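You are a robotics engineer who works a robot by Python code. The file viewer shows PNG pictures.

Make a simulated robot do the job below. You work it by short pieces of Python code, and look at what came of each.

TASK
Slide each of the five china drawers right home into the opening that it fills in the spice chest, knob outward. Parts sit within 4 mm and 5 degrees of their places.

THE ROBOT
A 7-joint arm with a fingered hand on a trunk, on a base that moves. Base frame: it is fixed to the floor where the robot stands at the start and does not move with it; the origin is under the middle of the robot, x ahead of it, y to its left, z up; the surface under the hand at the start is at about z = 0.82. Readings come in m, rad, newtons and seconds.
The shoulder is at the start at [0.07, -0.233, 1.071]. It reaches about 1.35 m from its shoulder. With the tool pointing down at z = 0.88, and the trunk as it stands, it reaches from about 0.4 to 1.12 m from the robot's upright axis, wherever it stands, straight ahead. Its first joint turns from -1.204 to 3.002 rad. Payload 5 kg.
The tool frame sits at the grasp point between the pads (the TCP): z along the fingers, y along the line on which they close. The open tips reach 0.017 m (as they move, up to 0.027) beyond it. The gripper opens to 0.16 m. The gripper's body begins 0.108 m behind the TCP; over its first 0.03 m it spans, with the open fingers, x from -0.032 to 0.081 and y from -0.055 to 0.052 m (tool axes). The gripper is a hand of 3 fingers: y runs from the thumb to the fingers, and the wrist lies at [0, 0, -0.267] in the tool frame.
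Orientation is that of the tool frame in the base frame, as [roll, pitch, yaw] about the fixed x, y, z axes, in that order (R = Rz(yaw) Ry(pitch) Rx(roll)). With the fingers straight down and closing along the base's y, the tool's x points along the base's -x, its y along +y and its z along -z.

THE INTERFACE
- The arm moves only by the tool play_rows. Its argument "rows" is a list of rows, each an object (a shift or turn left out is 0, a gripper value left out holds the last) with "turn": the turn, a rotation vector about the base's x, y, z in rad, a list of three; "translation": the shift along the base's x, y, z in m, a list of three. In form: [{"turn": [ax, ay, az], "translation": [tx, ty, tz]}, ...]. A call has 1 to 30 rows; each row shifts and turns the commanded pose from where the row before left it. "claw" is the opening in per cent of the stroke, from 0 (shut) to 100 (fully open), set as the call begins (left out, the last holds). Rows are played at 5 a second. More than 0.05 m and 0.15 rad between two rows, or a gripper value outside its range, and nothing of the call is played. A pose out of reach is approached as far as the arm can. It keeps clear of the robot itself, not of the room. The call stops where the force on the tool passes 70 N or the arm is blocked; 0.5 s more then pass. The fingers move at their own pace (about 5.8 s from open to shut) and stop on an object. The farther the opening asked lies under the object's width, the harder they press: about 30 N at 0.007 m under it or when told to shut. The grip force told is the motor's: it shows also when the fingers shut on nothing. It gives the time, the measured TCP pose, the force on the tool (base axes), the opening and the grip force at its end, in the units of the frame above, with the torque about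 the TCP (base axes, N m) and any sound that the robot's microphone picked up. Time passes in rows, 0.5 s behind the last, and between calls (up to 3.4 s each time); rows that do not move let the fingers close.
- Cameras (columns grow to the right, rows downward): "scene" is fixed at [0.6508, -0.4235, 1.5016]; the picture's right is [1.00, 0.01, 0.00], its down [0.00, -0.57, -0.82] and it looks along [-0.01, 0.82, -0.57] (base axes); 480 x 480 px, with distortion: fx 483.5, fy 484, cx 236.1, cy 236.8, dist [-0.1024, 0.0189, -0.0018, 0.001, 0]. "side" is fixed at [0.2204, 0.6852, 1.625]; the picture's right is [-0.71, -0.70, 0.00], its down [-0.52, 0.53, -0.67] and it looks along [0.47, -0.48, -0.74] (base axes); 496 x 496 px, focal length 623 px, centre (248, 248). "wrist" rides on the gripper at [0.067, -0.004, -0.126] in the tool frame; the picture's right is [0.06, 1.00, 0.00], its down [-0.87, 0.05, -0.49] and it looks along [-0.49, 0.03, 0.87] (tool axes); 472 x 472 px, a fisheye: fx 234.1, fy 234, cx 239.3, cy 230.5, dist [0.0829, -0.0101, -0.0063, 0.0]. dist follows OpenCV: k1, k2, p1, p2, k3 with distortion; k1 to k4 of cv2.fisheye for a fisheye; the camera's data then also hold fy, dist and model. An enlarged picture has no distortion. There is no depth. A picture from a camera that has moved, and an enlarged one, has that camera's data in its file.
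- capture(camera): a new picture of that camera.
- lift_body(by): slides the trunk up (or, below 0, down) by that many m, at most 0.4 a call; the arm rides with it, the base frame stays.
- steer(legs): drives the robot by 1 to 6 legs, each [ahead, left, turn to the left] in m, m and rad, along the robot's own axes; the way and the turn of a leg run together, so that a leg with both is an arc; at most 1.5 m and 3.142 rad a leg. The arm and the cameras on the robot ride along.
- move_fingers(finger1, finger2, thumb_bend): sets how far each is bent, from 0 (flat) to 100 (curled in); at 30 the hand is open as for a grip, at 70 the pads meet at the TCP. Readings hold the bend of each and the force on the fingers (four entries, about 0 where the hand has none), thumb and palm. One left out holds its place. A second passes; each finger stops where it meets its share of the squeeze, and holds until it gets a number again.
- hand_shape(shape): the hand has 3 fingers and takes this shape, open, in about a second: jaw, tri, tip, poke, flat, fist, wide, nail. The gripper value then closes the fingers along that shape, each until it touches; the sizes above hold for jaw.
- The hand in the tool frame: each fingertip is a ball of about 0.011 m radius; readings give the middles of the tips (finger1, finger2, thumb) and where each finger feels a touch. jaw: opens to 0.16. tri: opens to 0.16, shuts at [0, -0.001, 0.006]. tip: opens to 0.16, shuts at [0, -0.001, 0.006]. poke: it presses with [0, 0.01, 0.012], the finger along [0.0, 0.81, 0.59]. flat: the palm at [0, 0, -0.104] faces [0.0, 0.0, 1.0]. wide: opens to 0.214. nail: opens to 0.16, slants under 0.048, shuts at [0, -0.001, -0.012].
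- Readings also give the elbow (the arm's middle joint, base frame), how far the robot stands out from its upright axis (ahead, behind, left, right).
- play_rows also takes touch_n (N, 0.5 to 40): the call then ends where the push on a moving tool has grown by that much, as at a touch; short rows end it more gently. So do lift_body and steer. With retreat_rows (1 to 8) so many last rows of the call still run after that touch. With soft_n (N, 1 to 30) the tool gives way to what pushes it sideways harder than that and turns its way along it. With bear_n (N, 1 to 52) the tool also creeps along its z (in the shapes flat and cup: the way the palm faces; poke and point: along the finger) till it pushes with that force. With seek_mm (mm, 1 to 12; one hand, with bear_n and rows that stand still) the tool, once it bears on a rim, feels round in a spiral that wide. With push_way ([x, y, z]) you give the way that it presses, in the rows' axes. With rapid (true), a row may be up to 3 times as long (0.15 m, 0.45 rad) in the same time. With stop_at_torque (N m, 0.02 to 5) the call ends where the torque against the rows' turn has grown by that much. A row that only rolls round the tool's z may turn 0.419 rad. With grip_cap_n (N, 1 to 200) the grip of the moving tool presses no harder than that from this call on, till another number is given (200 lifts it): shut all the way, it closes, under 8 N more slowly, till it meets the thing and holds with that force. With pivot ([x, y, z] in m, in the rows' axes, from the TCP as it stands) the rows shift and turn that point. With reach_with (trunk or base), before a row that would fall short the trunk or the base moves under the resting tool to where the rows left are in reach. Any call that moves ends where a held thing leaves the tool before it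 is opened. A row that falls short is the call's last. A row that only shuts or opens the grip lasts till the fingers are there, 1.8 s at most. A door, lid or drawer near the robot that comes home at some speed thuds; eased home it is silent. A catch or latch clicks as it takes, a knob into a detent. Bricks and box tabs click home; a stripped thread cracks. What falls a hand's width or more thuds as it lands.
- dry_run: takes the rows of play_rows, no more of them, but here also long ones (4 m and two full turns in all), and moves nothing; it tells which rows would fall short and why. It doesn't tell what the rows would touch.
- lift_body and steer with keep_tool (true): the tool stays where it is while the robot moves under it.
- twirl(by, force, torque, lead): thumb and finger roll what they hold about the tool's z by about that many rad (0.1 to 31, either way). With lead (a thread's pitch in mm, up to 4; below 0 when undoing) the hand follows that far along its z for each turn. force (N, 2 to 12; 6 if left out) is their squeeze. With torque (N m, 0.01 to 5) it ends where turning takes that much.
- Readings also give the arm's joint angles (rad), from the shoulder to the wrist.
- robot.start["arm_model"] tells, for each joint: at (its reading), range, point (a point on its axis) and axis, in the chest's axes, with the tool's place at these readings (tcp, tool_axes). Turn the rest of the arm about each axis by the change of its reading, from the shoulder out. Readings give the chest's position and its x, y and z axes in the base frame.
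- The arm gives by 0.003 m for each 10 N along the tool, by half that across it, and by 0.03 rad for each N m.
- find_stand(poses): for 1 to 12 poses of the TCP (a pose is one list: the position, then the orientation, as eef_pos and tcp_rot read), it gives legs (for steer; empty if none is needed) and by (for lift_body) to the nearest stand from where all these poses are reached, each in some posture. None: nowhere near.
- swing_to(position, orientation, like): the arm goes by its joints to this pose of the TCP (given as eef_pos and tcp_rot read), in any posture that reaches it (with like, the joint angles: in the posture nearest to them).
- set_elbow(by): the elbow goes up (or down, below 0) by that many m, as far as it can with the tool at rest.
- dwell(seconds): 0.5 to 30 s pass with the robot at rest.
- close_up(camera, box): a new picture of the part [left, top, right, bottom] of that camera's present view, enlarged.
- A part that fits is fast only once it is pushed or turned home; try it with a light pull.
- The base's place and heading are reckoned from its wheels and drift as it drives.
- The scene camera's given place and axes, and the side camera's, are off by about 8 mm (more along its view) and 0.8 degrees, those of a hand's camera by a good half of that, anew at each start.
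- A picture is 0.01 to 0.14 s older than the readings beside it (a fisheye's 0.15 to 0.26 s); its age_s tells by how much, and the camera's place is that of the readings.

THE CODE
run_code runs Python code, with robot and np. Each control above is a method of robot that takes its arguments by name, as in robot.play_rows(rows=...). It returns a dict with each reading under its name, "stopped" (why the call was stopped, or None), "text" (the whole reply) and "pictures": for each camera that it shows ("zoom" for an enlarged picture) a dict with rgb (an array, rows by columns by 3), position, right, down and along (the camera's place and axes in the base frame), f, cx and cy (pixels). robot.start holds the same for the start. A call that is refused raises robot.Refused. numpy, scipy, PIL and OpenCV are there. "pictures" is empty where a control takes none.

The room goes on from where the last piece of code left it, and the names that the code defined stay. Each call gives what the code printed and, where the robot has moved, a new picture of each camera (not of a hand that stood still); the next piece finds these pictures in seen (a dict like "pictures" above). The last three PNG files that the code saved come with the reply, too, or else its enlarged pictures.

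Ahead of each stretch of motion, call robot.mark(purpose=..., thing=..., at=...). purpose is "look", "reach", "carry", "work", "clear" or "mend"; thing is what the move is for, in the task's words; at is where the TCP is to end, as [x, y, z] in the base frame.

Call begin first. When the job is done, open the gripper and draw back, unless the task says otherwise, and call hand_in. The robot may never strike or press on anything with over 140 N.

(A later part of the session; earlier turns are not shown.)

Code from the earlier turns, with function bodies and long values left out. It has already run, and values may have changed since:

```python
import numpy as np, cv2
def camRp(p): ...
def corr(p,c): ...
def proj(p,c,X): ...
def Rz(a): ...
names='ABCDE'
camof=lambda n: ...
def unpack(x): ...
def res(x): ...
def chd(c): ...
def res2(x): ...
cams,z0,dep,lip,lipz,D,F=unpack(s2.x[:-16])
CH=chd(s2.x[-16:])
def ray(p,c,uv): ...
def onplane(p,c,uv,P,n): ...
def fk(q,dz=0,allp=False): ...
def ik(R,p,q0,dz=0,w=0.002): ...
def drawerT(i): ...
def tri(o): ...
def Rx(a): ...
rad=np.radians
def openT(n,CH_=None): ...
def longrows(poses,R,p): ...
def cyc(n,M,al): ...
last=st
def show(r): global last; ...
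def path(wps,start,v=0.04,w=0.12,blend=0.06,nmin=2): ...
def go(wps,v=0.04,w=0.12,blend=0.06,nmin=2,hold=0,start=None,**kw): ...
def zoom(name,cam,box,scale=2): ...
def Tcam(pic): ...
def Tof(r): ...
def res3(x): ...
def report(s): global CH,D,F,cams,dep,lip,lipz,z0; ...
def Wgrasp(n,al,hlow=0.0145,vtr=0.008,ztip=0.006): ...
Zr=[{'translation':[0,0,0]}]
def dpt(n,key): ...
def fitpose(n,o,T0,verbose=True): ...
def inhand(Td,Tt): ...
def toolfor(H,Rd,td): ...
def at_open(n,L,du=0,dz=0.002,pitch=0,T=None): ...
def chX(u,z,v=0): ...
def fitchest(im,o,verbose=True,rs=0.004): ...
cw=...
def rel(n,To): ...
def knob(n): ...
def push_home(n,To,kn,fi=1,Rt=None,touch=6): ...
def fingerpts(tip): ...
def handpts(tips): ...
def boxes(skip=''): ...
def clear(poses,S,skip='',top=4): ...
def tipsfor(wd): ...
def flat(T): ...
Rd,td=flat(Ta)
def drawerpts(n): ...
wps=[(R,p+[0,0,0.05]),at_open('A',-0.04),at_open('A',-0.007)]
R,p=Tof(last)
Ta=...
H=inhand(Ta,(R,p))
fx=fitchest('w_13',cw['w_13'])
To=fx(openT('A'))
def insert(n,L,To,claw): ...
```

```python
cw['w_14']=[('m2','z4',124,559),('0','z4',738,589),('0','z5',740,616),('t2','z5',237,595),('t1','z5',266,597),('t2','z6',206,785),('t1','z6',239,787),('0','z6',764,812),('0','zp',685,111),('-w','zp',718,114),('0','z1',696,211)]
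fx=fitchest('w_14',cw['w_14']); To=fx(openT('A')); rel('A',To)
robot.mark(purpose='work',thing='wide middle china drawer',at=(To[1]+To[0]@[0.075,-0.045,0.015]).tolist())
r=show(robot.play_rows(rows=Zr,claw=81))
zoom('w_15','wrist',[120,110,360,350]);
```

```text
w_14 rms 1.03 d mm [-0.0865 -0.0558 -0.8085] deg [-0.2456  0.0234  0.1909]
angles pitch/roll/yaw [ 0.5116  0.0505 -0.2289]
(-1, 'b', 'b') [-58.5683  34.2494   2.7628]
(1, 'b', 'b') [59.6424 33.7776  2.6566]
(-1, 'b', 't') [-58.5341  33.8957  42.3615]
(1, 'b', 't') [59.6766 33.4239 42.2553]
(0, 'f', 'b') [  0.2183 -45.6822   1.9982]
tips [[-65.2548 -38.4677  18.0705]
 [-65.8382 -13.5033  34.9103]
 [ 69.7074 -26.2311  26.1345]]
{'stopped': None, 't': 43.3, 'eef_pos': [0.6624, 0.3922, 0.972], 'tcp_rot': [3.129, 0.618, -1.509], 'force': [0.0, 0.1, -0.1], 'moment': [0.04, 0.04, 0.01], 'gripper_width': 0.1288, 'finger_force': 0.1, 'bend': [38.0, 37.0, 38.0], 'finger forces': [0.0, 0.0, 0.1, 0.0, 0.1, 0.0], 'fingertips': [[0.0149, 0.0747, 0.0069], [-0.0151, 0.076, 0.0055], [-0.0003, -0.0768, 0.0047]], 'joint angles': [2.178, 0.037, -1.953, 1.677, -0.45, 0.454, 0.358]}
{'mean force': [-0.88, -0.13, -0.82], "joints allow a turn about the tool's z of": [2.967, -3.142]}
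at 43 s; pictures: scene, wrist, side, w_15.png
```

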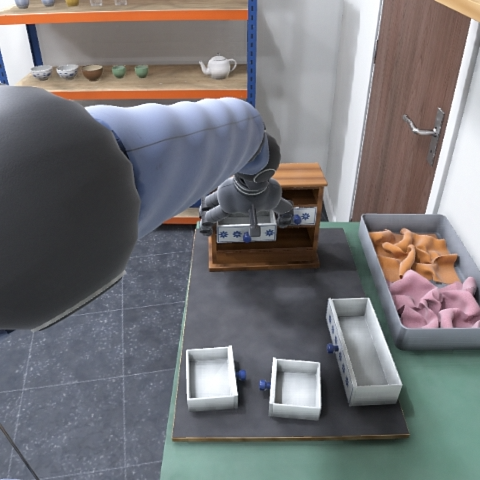

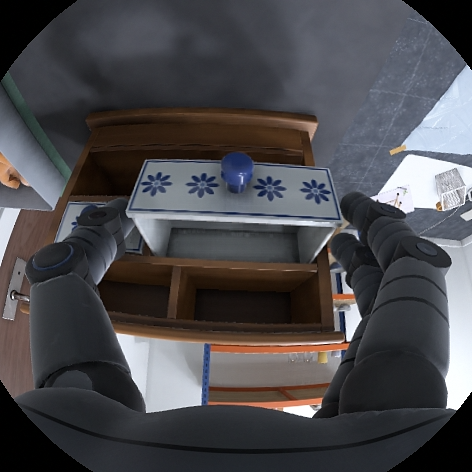

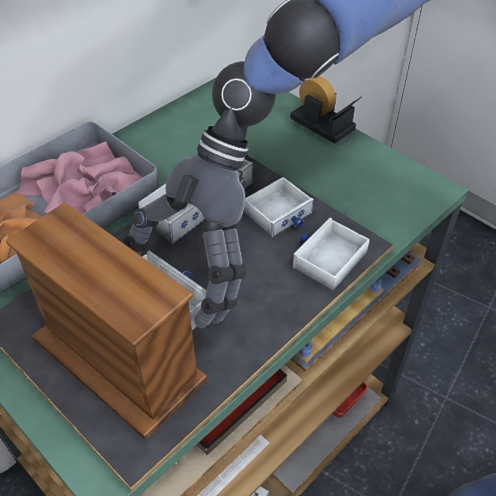

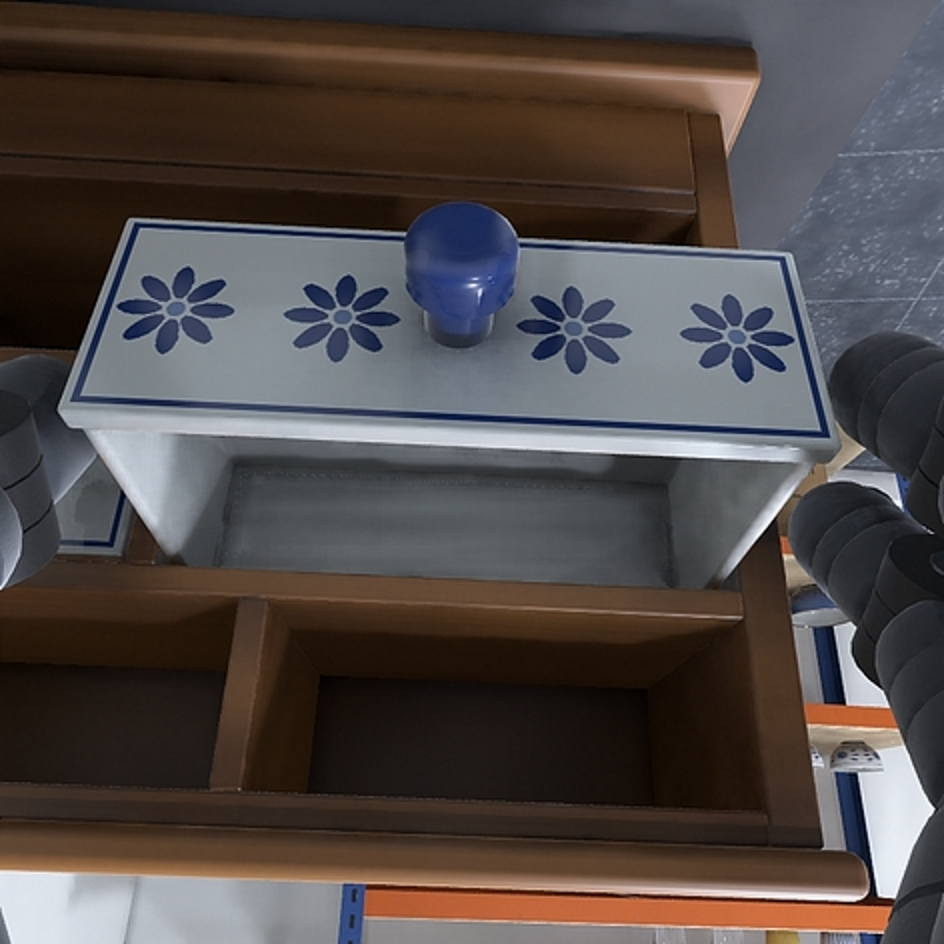

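```python
R,p=Tof(last)
fx=fitchest('w_15',[(a,b,c+3,d+2) for a,b,c,d in cw['w_14']]); To=fx(openT('A'))
Td=fitpose('A',{'w_15':{(1,'f','b'):(129,217),(-1,'f','b'):(792,252),(-1,'f','t'):(840,447),(1,'f','t'):(57,409)}},(R@H[0],p+R@H[1]))
kn=To[0].T@(Td[0]@knob('A')+Td[1]-To[1]); print(kn)
assert np.linalg.norm(kn-[0,-0.0655,0.0147])<0.004
r=push_home('A',To,kn)
zoom('w_16','wrist',[170,110,410,350]);
```

```text
w_15 rms 0.95 d mm [0.0472 0.0717 1.3055] deg [-0.1067  0.0872  0.1308]
rms 0.64 d(u,v,z) mm [ 0.4263 -0.8272 -6.3235] deg [4.9908 0.1961 0.8928]
[ 0.0014 -0.0683  0.0142]
{'stopped': None, 't': 45.4, 'eef_pos': [0.7459, 0.3253, 0.951], 'tcp_rot': [3.135, 0.611, -1.503], 'force': [-0.7, 0.0, 0.3], 'moment': [0.0, -0.02, -0.02], 'gripper_width': 0.1289, 'finger_force': 0.0, 'bend': [38.0, 37.0, 38.0], 'finger forces': [0.1, 0.1, 0.1, 0.0, 0.0, 0.0], 'fingertips': [[0.0149, 0.0747, 0.0069], [-0.0151, 0.076, 0.0055], [-0.0003, -0.0768, 0.0047]], 'joint angles': [2.138, 0.106, -2.032, 1.6, -0.445, 0.536, 0.216]}
{"joints allow a turn about the tool's z of": [3.142, -3.491]}
rows 8 err mm [ 2.3666 -1.4324 -1.4321] deg [-0.3923 -0.2258 -0.0338]
{'stopped': "stopped in row 15: the force on the tool changed by as much as was asked; the commanded pose now lies on the row's line, as far along as the tool got", 't': 49.5, 'eef_pos': [0.7379, 0.3851, 0.9605], 'tcp_rot': [3.131, 0.623, -1.488], 'force': [0.6, -4.4, 0.5], 'moment': [0.01, 0.0, 0.31], 'gripper_width': 0.1297, 'finger_force': 0.0, 'bend': [38.0, 38.0, 38.0], 'finger forces': [0.1, 4.1, 0.0, 0.1, 0.0, 0.0], 'fingertips': [[0.0149, 0.0747, 0.0069], [-0.015, 0.0749, 0.0061], [-0.0003, -0.0768, 0.0047]], 'joint angles': [2.121, 0.021, -1.997, 1.524, -0.449, 0.546, 0.239]}
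{'touch': [None, [-0.0223, 0.0747, 0.0108], None], "joints allow a turn about the tool's z of": [3.142, -3.665], 'stopped in row 15': "the force on the tool changed by as much as was asked; the commanded pose now lies on the row's line, as far along as the tool got"}
rows 15 err mm [-0.432  -1.5066  0.5101] deg [ 0.2836 -0.0531  0.9098]
tip [ 0.0003 -0.0276  0.0212]
at 49 s; pictures: scene, wrist, side, w_16.png
```

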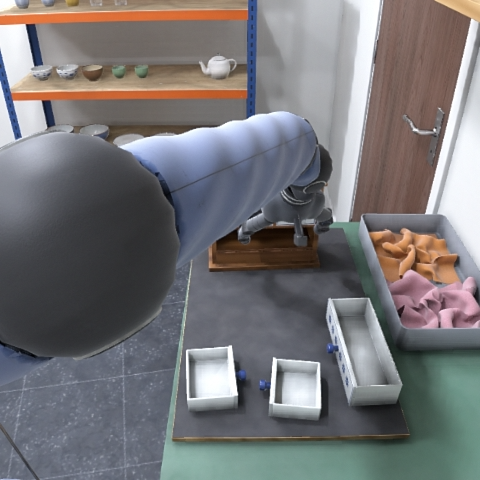

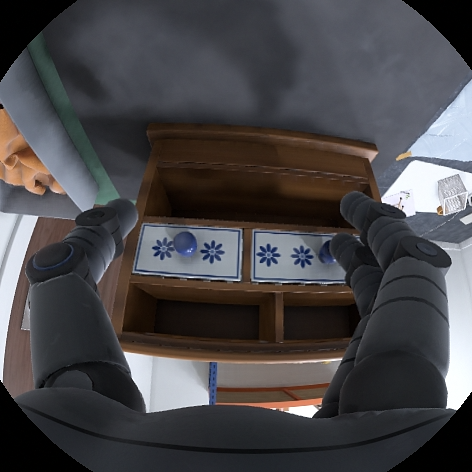

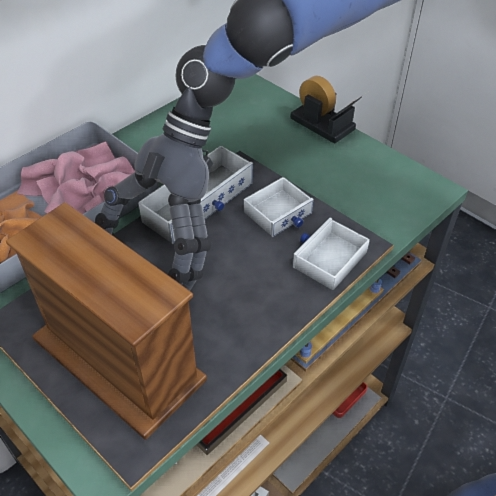

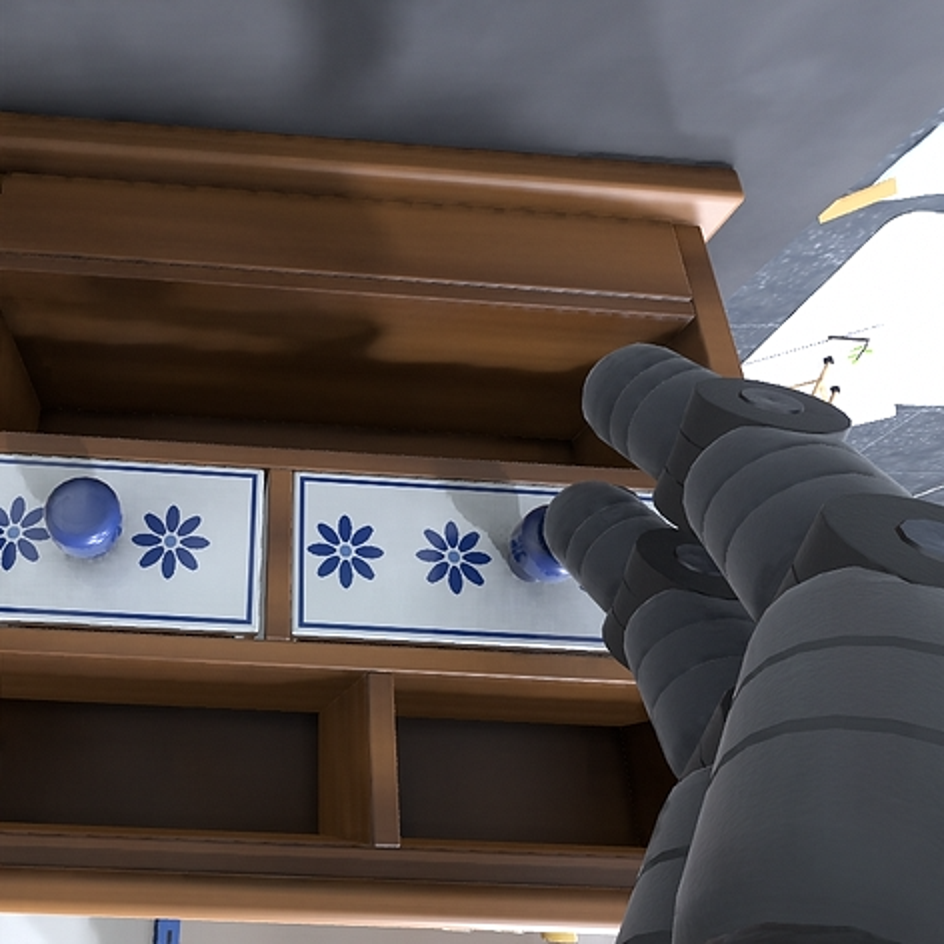

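```python
placed={'C','A'}
Rd,td=drawerT(1); td=td+[0,-0.002,0]; G,g=Wgrasp('B',rad(24),hlow=0.014); g=g+G[:,1]*0.001
Rg,pg=Rd@G,td+Rd@g; pre=pg+Rd@[0,-0.008,0.04]
R,p=Tof(last)
wps=[(R,p+To[0]@[0,-0.04,0]),(Rg,pre+[0.005,0.01,0.02]),(Rg,pre)]
ps=path(wps,(R,p))
c=clear(ps[1:],handpts(tipsfor(0.124))); clear(path([(Rg,pg)],(Rg,pre)),handpts(tipsfor(0.124)))
d=robot.dry_run(rows=longrows(ps+[(Rg,pg)],R,p)); print(d['text'])
if c>3 and d['text'].startswith('every'):
    robot.mark(purpose='reach',thing='wider low china drawer',at=pg.tolist())
    r=go(wps,claw=77,hold=1)
    zoom('w_17','wrist',[110,80,370,340]);
```

```text
clear [('B', 19.1, 15), ('Aknob', 30.8, 0), ('D', 41.1, 15), ('board', 42.5, 15)]
clear [('board', 2.5, 3), ('B', 6.1, 3), ('D', 29.0, 3), ('Dknob', 44.1, 3)]
every row is in reach
fingertips at the last pose, as now bent (base frame): [[0.642, 0.03, 0.846], [0.615, 0.027, 0.858], [0.615, 0.18, 0.853]]
{'stopped': None, 't': 53.3, 'eef_pos': [0.6325, 0.1028, 0.8954], 'tcp_rot': [-3.137, 0.415, 0.099], 'force': [-0.3, -0.4, 0.1], 'moment': [0.01, 0.03, -0.01], 'gripper_width': 0.122, 'finger_force': 0.0, 'bend': [39.0, 39.0, 40.0], 'finger forces': [0.1, 0.0, 0.0, 0.1, 0.0, 0.0], 'fingertips': [[0.0152, 0.0719, 0.0061], [-0.0155, 0.0724, 0.0057], [0.0002, -0.0731, 0.006]], 'joint angles': [2.37, -0.023, -2.381, 1.724, -0.583, 1.089, -1.45]}
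{"joints allow a turn about the tool's z of": [4.712, -1.745]}
rows 18 err mm [-0.266  -0.7137 -2.1353] deg [ 0.1215 -0.2947 -0.8064]
at 53 s; pictures: scene, wrist, side, w_17.png
```

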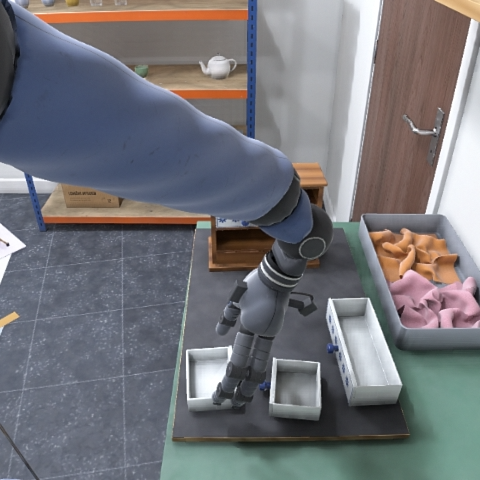

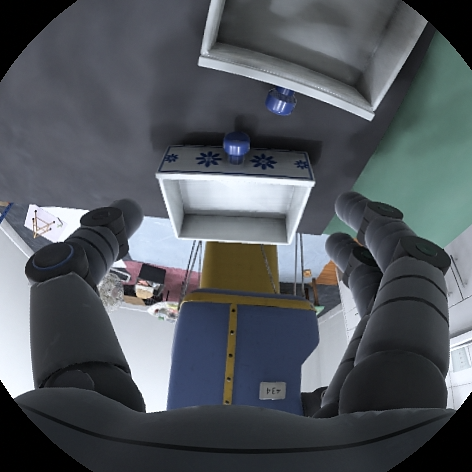

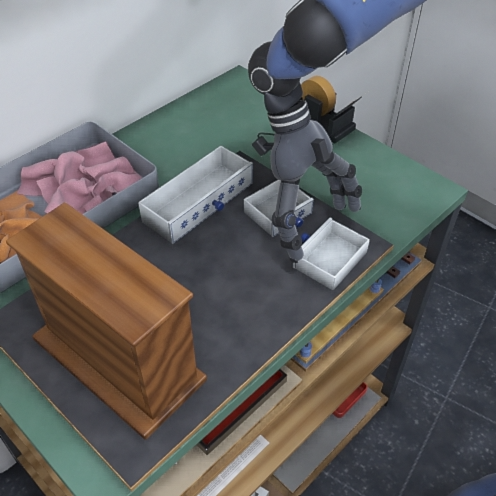

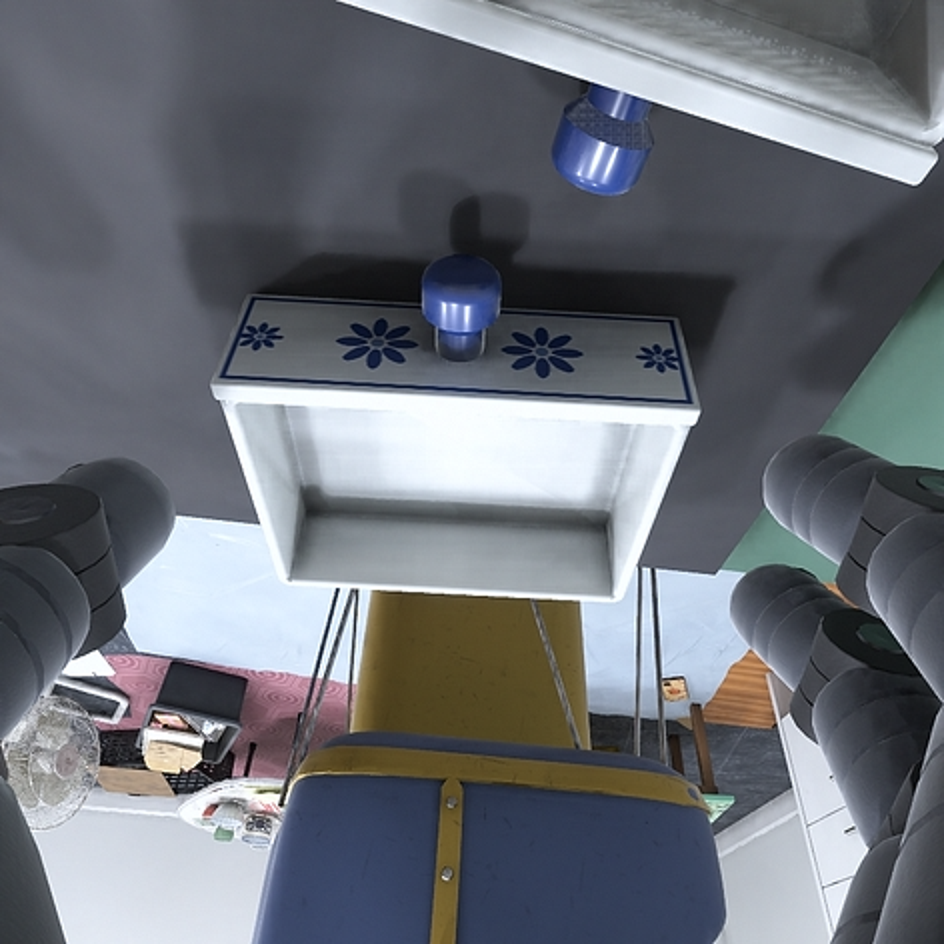

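```python
Ta=fitpose('B',{'w_17':{(1,'f','b'):(247,292),(-1,'f','b'):(679,317),(-1,'f','t'):(701,410),(1,'f','t'):(210,383),(1,'b','t'):(279,583),(-1,'b','t'):(624,602)}},drawerT(1))
Rd,td=flat(Ta); assert np.linalg.norm(td-drawerT(1)[1])<0.006
Rg,pg=Rd@G,td+Rd@g
robot.mark(purpose='reach',thing='wider low china drawer',at=pg.tolist())
r=go([(Rg,pg)],v=0.02)
if np.linalg.norm(r['force'])<3:
    r=show(robot.play_rows(rows=Zr*2,claw=56))
    zoom('w_18','wrist',[120,110,360,350]);
```

```text
rms 1.28 d(u,v,z) mm [-1.6861 -2.5528  1.1353] deg [-0.384   0.3501  0.0794]
{'stopped': None, 't': 54.5, 'eef_pos': [0.6273, 0.1038, 0.8619], 'tcp_rot': [-3.137, 0.426, 0.114], 'force': [0.0, -0.8, -0.1], 'moment': [-0.02, 0.03, 0.03], 'gripper_width': 0.122, 'finger_force': 0.0, 'bend': [39.0, 39.0, 40.0], 'finger forces': [0.1, 0.1, 0.1, 0.1, 0.0, 0.0], 'fingertips': [[0.0152, 0.0719, 0.0061], [-0.0155, 0.0724, 0.0057], [0.0002, -0.0731, 0.006]], 'joint angles': [2.299, -0.01, -2.337, 1.726, -0.675, 1.033, -1.506]}
{"joints allow a turn about the tool's z of": [4.712, -1.745]}
rows 4 err mm [-2.6116  1.6617  1.2544] deg [0.1684 0.2405 0.0367]
{'stopped': None, 't': 55.9, 'eef_pos': [0.6273, 0.1038, 0.8617], 'tcp_rot': [-3.138, 0.426, 0.114], 'force': [-0.3, -1.0, 0.2], 'moment': [-0.01, 0.01, 0.02], 'gripper_width': 0.0961, 'finger_force': 29.6, 'bend': [46.0, 46.0, 45.0], 'finger forces': [15.4, 15.3, 0.0, 0.0, 30.7, 0.0], 'fingertips': [[0.0148, 0.0575, 0.0057], [-0.0147, 0.0582, 0.0056], [0.0001, -0.0653, 0.0046]], 'joint angles': [2.299, -0.01, -2.339, 1.726, -0.675, 1.033, -1.508]}
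{'mean force': [0.14, -0.37, -0.27], 'touch': [[0.0148, 0.05, 0.0059], [-0.0151, 0.0502, 0.0055], [0.0005, -0.0555, 0.0032]], "joints allow a turn about the tool's z of": [4.712, -1.745]}
at 56 s; pictures: scene, wrist, side, w_18.png
```

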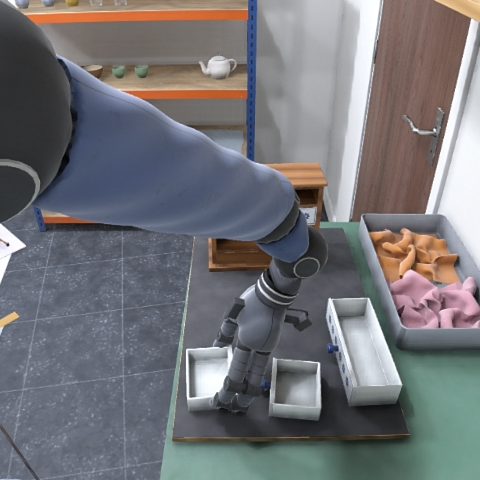

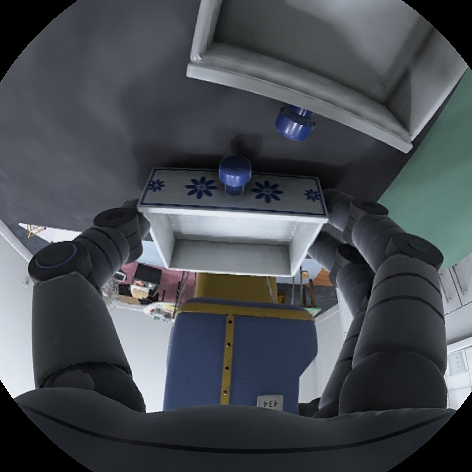

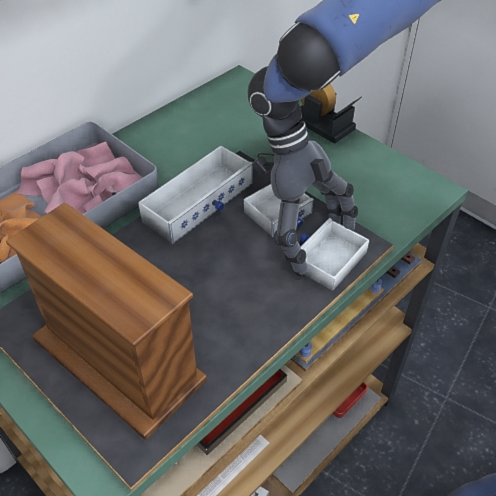

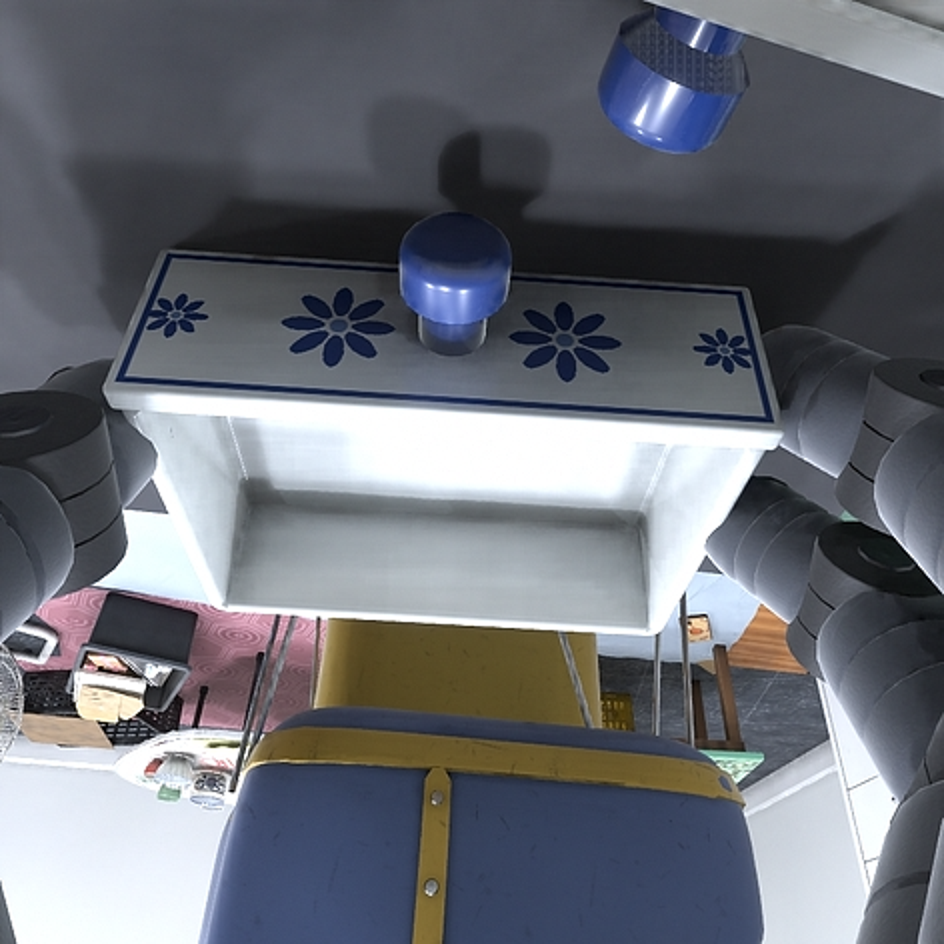

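```python
Ta=fitpose('B',{'w_18':{(1,'f','b'):(161,248),(-1,'f','b'):(748,287),(-1,'f','t'):(784,430),(1,'f','t'):(102,389),(1,'b','t'):(213,609),(-1,'b','t'):(661,636)}},(Rd,td))
R,p=Tof(last); H=inhand(Ta,(R,p)); print((np.array(last['fingertips'])-H[1])@H[0]); print((np.array(last['touch'])-H[1])@H[0])
wps=[(R,p+[0,0.003,0.05]),at_open('B',-0.045),at_open('B',-0.007)]
c=clear(path(wps,(R,p),0.024,0.11,0.05),np.vstack([handpts(last['fingertips']),drawerpts('B')]),skip='B')
for L in [0.024,0.028]: clear([at_open('B',L)],handpts(last['fingertips']),skip='B')
```

```text
rms 1.11 d(u,v,z) mm [ 3.0788  2.6697 -0.6515] deg [-0.0567  0.0729  0.1562]
[[-0.0596  0.0079  0.0159]
 [-0.0603  0.0348  0.0281]
 [ 0.0632  0.0207  0.0234]]
[[-0.0521  0.008   0.0157]
 [-0.0523  0.0351  0.0284]
 [ 0.0534  0.0197  0.0245]]
clear [('chest', 5.3, 20), ('top', 6.7, 20), ('board', 7.9, 0), ('C', 12.6, 20)]
clear [('top', 3.5, 0), ('chest', 7.7, 0), ('A', 32.6, 0), ('C', 38.3, 0)]
clear [('top', -0.4, 0), ('chest', 3.7, 0), ('A', 30.8, 0), ('C', 35.6, 0)]
at 56 s; pictures: none, as the robot has not moved
```

```python
wps=[(R,p+[0,0.003,0.045]),at_open('B',-0.05,dz=-0.025),at_open('B',-0.02),at_open('B',-0.007)]
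c=clear(path(wps,(R,p),0.022,0.11,0.045),np.vstack([handpts(last['fingertips']),drawerpts('B')]),skip='B')
robot.mark(purpose='carry',thing='wider low china drawer',at=at_open('B',0.028)[1].tolist())
r=go(wps,v=0.022,w=0.11,blend=0.045,hold=1)
zoom('w_19','wrist',[120,110,360,350]);
```

```text
clear [('chest', 5.3, 21), ('top', 6.7, 21), ('board', 7.2, 0), ('C', 12.6, 21)]
{'stopped': None, 't': 60.7, 'eef_pos': [0.7604, 0.3602, 1.0219], 'tcp_rot': [3.14, 0.419, -1.499], 'force': [0.4, 0.3, -1.5], 'moment': [-0.02, -0.01, 0.01], 'gripper_width': 0.0962, 'finger_force': 29.0, 'bend': [46.0, 46.0, 45.0], 'finger forces': [14.9, 14.8, 0.1, 0.1, 29.6, 0.0], 'fingertips': [[0.0148, 0.0575, 0.0057], [-0.0147, 0.0582, 0.0056], [0.0001, -0.0653, 0.0046]], 'joint angles': [2.114, -0.031, -1.803, 1.337, -0.955, 0.648, -0.009]}
{'touch': [[0.015, 0.0493, 0.0059], [-0.0145, 0.0501, 0.0059], [0.0004, -0.0559, 0.0031]], "joints allow a turn about the tool's z of": [3.142, -3.665]}
rows 23 err mm [ 3.029  -0.0301  0.9017] deg [-0.2328  0.3197  0.1263]
at 61 s; pictures: scene, wrist, side, w_19.png
```

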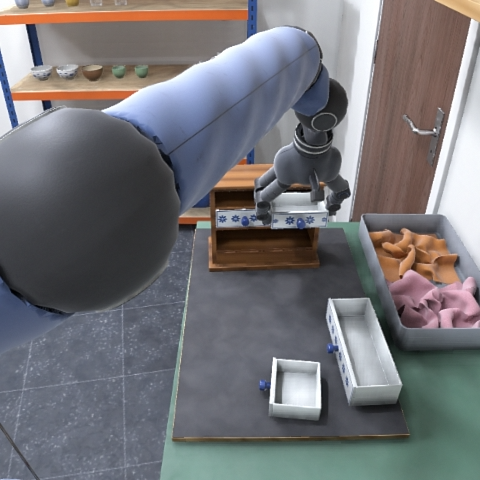

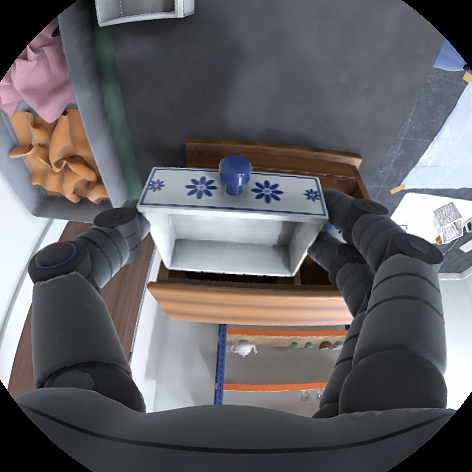

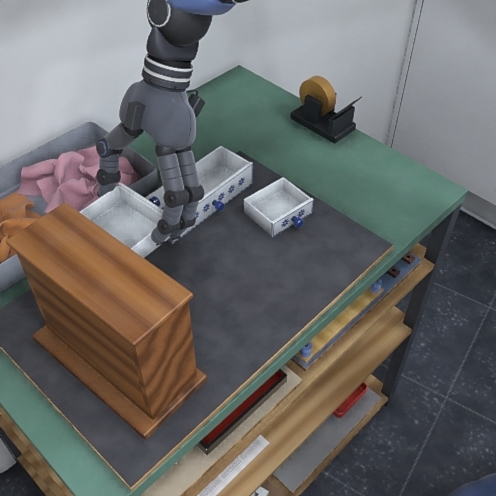

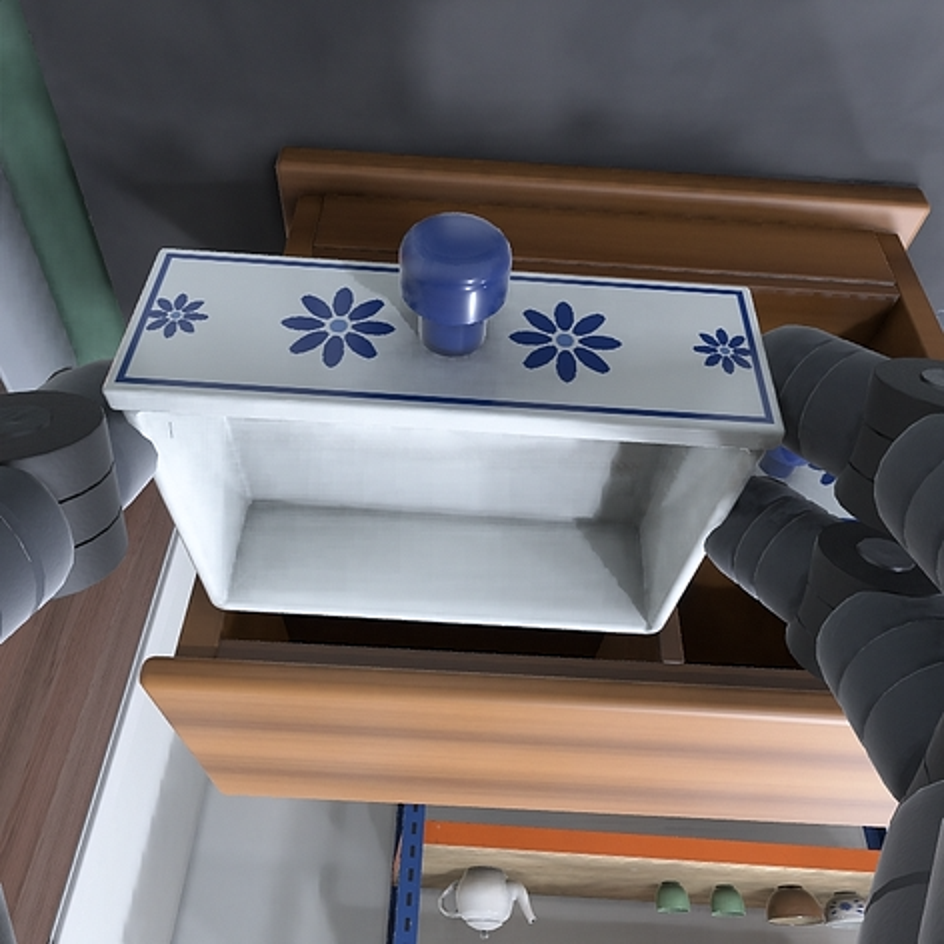

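```python
cw['w_19']=[('W','z6',219,640),('t2','z6',662,662),('t1','z6',684,664),('W','zp',322,196),('W+w','zp',297,196),('0','zp',874,233),('-w','zp',897,235),('0','z1',900,297)]
fx=fitchest('w_19',cw['w_19']); To=fx(openT('B')); rel('B',To)
```

```text
w_19 rms 1.02 d mm [1.8496 1.8779 1.7663] deg [ 0.1044 -0.112  -0.1548]
angles pitch/roll/yaw [-0.3066  0.4539  0.281 ]
(-1, 'b', 'b') [-51.9811  -9.0716   1.2253]
(1, 'b', 'b') [53.8338 -8.555   0.3855]
(-1, 'b', 't') [-51.7284  -8.9     33.1785]
(1, 'b', 't') [54.0865 -8.3834 32.3388]
(0, 'f', 'b') [  1.3188 -88.5108   1.2303]
tips [[-58.1694 -80.7975  17.5393]
 [-58.9115 -53.8845  29.6176]
 [ 64.6131 -67.4166  24.063 ]]
at 61 s; pictures: none, as the robot has not moved
```

```python
r=insert('B',0.0285,To,73)
zoom('w_20','wrist',[120,110,360,350]);
```

```text
{'stopped': None, 't': 63.1, 'eef_pos': [0.7561, 0.3979, 1.0222], 'tcp_rot': [-3.13, 0.43, -1.506], 'force': [0.1, -0.5, -1.6], 'moment': [-0.05, 0.03, 0.02], 'gripper_width': 0.0962, 'finger_force': 28.8, 'bend': [46.0, 46.0, 45.0], 'finger forces': [14.9, 14.8, 0.0, 0.1, 29.6, 0.0], 'fingertips': [[0.0148, 0.0575, 0.0057], [-0.0147, 0.0582, 0.0056], [0.0001, -0.0653, 0.0046]], 'joint angles': [2.108, -0.087, -1.792, 1.286, -0.953, 0.635, 0.01]}
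{'touch': [[0.0148, 0.0497, 0.0055], [-0.0151, 0.0503, 0.0061], [0.0001, -0.0559, 0.0028]], "joints allow a turn about the tool's z of": [3.142, -3.316]}
rows 10 err mm [-0.3649  0.02   -0.9612] deg [ 0.1502 -0.0833 -0.0871]
angles pitch/roll/yaw [ 0.1441 -0.0933 -0.0872]
(-1, 'b', 'b') [-53.1374  28.6888   0.6098]
(1, 'b', 'b') [52.6819 28.5275  0.7819]
(-1, 'b', 't') [-53.1895  28.6085  32.5644]
(1, 'b', 't') [52.6298 28.4472 32.7365]
(0, 'f', 'b') [ -0.349  -51.0911   0.4953]
tips [[-59.94   -43.1211  16.2974]
 [-60.6256 -16.2993  28.5802]
 [ 62.8574 -30.5863  24.0955]]
{'stopped': None, 't': 64.5, 'eef_pos': [0.7562, 0.397, 1.0235], 'tcp_rot': [-3.13, 0.432, -1.506], 'force': [0.3, 0.1, 0.2], 'moment': [-0.01, 0.0, -0.01], 'gripper_width': 0.1177, 'finger_force': 0.1, 'bend': [41.0, 41.0, 41.0], 'finger forces': [0.0, 0.1, 0.0, 0.0, 0.0, 0.0], 'fingertips': [[0.0146, 0.0688, 0.0073], [-0.0152, 0.0694, 0.0073], [0.0, -0.0715, 0.0049]], 'joint angles': [2.107, -0.086, -1.791, 1.288, -0.951, 0.634, 0.01]}
{'mean force': [0.0, 0.12, -0.96], "joints allow a turn about the tool's z of": [3.142, -3.316]}
at 65 s; pictures: scene, wrist, side, w_20.png
```

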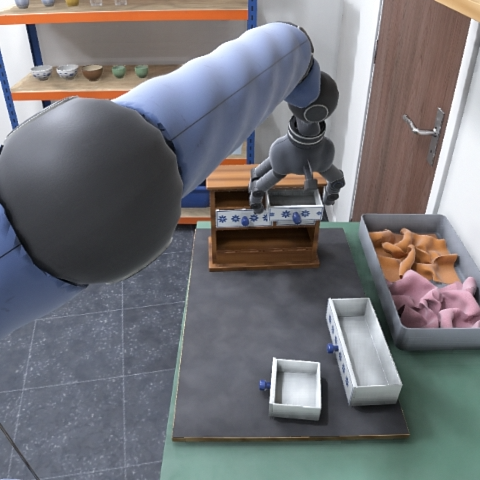

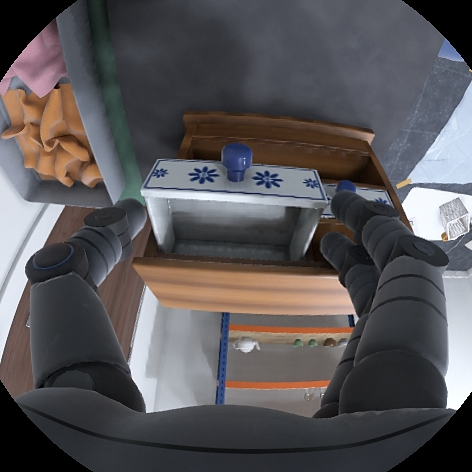

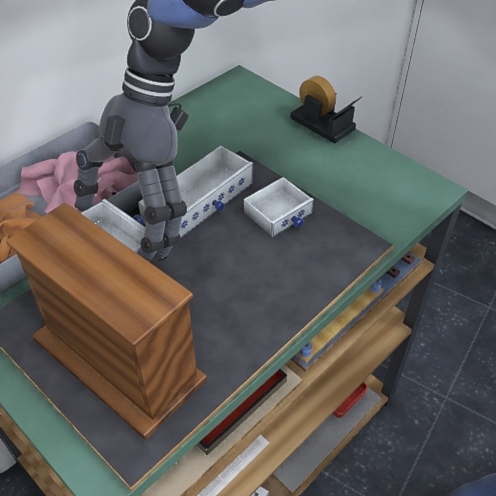

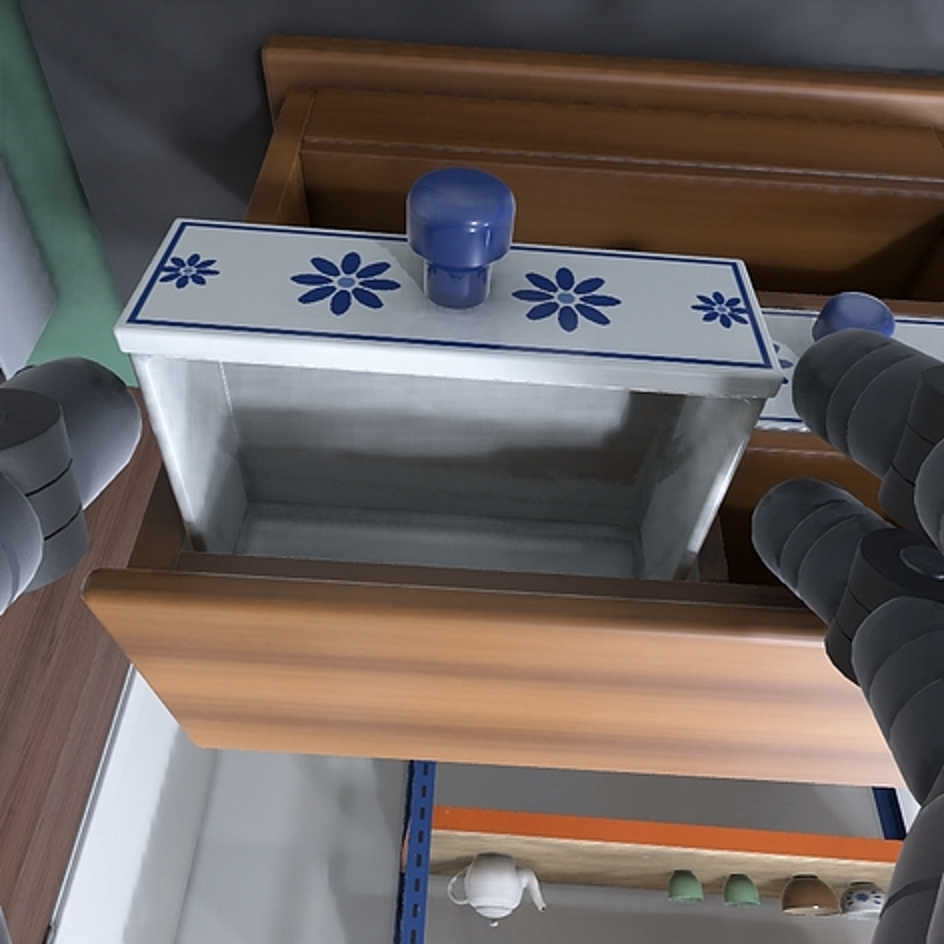

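```python
R,p=Tof(last)
fx=fitchest('w_20',[('W','z6',183,549),('t2','z6',698,581),('t1','z6',724,583),('W','zp',316,91),('W+w','zp',288,91),('W','z1',300,150)]); To=fx(openT('B'))
Td=fitpose('B',{'w_20':{(1,'f','b'):(177,218),(-1,'f','b'):(741,258),(-1,'f','t'):(781,373),(1,'f','t'):(113,326)}},(R@H[0],p+R@H[1]))
kn=To[0].T@(Td[0]@knob('B')+Td[1]-To[1]); print(kn)
assert np.linalg.norm(kn-[0,-0.072,0.009])<0.005
r=push_home('B',To,kn)
zoom('w_21','wrist',[170,110,410,350]);
```

```text
w_20 rms 1.14 d mm [ 1.2032  1.4691 -0.8525] deg [-0.2707 -0.1221 -0.1896]
rms 0.05 d(u,v,z) mm [-0.1988  0.4494 -9.2527] deg [6.7523 0.7136 0.0869]
[ 0.0002 -0.0728  0.0086]
{'stopped': None, 't': 66.5, 'eef_pos': [0.8332, 0.3279, 1.0016], 'tcp_rot': [-3.132, 0.432, -1.506], 'force': [0.5, 0.4, 0.0], 'moment': [-0.01, 0.04, 0.03], 'gripper_width': 0.1178, 'finger_force': 0.1, 'bend': [41.0, 41.0, 41.0], 'finger forces': [0.0, 0.0, 0.1, 0.1, 0.0, 0.0], 'fingertips': [[0.0146, 0.0688, 0.0073], [-0.0152, 0.0694, 0.0073], [0.0, -0.0715, 0.0049]], 'joint angles': [2.079, -0.028, -1.881, 1.216, -0.937, 0.695, -0.122]}
{"joints allow a turn about the tool's z of": [3.316, -3.491]}
rows 8 err mm [-0.5127 -1.064  -1.2527] deg [0.0838 0.1877 0.0254]
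{'stopped': "stopped in row 16: the force on the tool changed by as much as was asked; the commanded pose now lies on the row's line, as far along as the tool got", 't': 70.3, 'eef_pos': [0.829, 0.3895, 1.0096], 'tcp_rot': [-3.131, 0.43, -1.494], 'force': [-0.2, -3.2, -0.3], 'moment': [-0.01, 0.01, 0.18], 'gripper_width': 0.1175, 'finger_force': 0.1, 'bend': [41.0, 41.0, 41.0], 'finger forces': [0.0, 2.7, 0.0, 0.0, 0.0, 0.0], 'fingertips': [[0.0146, 0.0688, 0.0073], [-0.0156, 0.069, 0.0061], [0.0, -0.0715, 0.0049]], 'joint angles': [2.082, -0.143, -1.881, 1.087, -0.949, 0.738, -0.127]}
{'touch': [None, [-0.0229, 0.0699, 0.0113], None], "joints allow a turn about the tool's z of": [3.316, -3.142], 'stopped in row 16': "the force on the tool changed by as much as was asked; the commanded pose now lies on the row's line, as far along as the tool got"}
rows 16 err mm [-0.5636 -2.613  -0.4807] deg [-0.1106  0.0791  0.5286]
tip [-0.0005 -0.0285  0.0183]
at 70 s; pictures: scene, wrist, side, w_21.png
```

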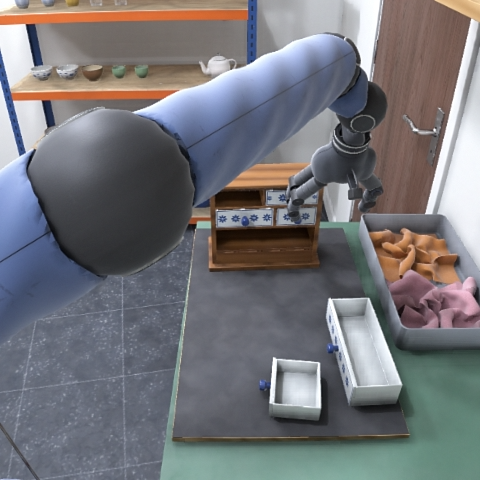

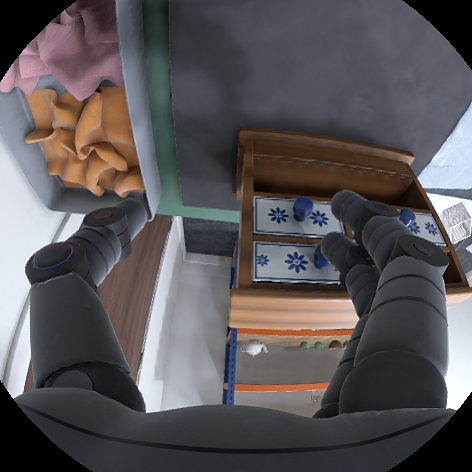

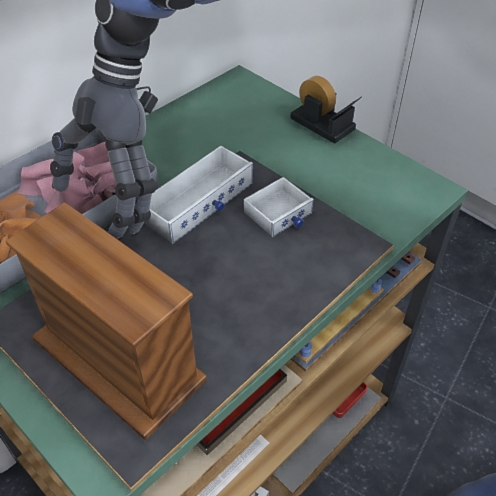

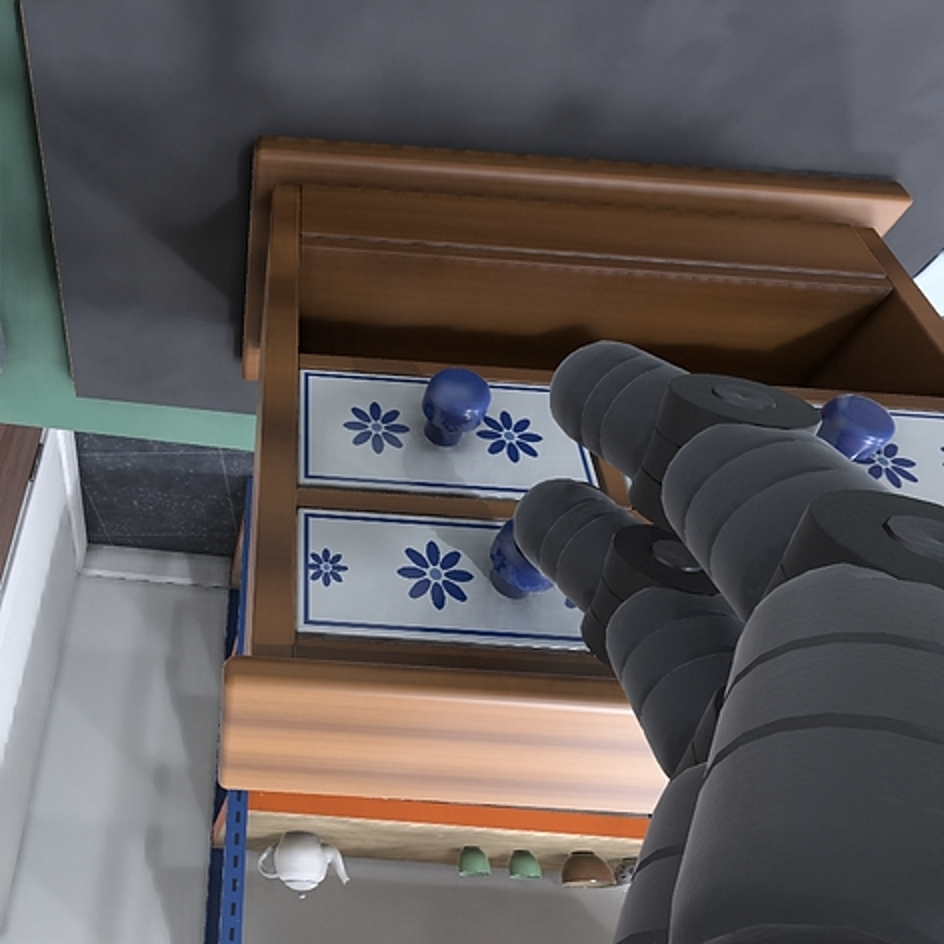

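```python
placed={'C','A','B'}
Rd,td=drawerT(3); G,g=Wgrasp('D',rad(23),hlow=0.0135); g=g+G[:,1]*0.002
Rg,pg=Rd@G,td+Rd@g; pre=pg+Rd@[0,-0.008,0.04]
R,p=Tof(last)
wps=[(R,p+To[0]@[0,-0.04,0]),(Rg,pre+[0,0.012,0.022]),(Rg,pre)]
ps=path(wps,(R,p))
c=clear(ps[1:],handpts(tipsfor(0.116))); clear(path([(Rg,pg)],(Rg,pre)),handpts(tipsfor(0.112)))
d=robot.dry_run(rows=longrows(ps+[(Rg,pg)],R,p)); print(d['text'])
if c>3 and d['text'].startswith('every'):
    robot.mark(purpose='reach',thing='narrower low china drawer',at=pg.tolist())
    r=go(wps,claw=70,hold=1)
    zoom('w_22','wrist',[110,80,370,340]);
```

```text
clear [('D', 19.6, 17), ('Bknob', 22.7, 0), ('Cknob', 38.2, 0), ('top', 39.7, 0)]
clear [('board', 2.0, 3), ('D', 7.6, 3), ('Dknob', 48.7, 3), ('Eknob', 48.8, 3)]
every row is in reach
fingertips at the last pose, as now bent (base frame): [[0.722, 0.156, 0.845], [0.749, 0.153, 0.858], [0.719, 0.015, 0.854]]
{'stopped': None, 't': 74.6, 'eef_pos': [0.7171, 0.0874, 0.8991], 'tcp_rot': [-3.132, 0.399, 3.033], 'force': [0.2, -0.2, -0.6], 'moment': [-0.01, 0.01, 0.02], 'gripper_width': 0.1073, 'finger_force': 0.0, 'bend': [42.0, 42.0, 44.0], 'finger forces': [0.0, 0.0, 0.0, 0.1, 0.1, 0.0], 'fingertips': [[0.0152, 0.0663, 0.0064], [-0.0145, 0.0659, 0.0057], [0.0007, -0.068, 0.0056]], 'joint angles': [2.199, 0.159, -1.946, 1.965, -1.227, 0.091, 1.876]}
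{"joints allow a turn about the tool's z of": [1.047, -5.061]}
rows 20 err mm [ 0.0105 -1.3505  0.3553] deg [-0.4291  0.1167 -0.7239]
at 75 s; pictures: scene, wrist, side, w_22.png
```

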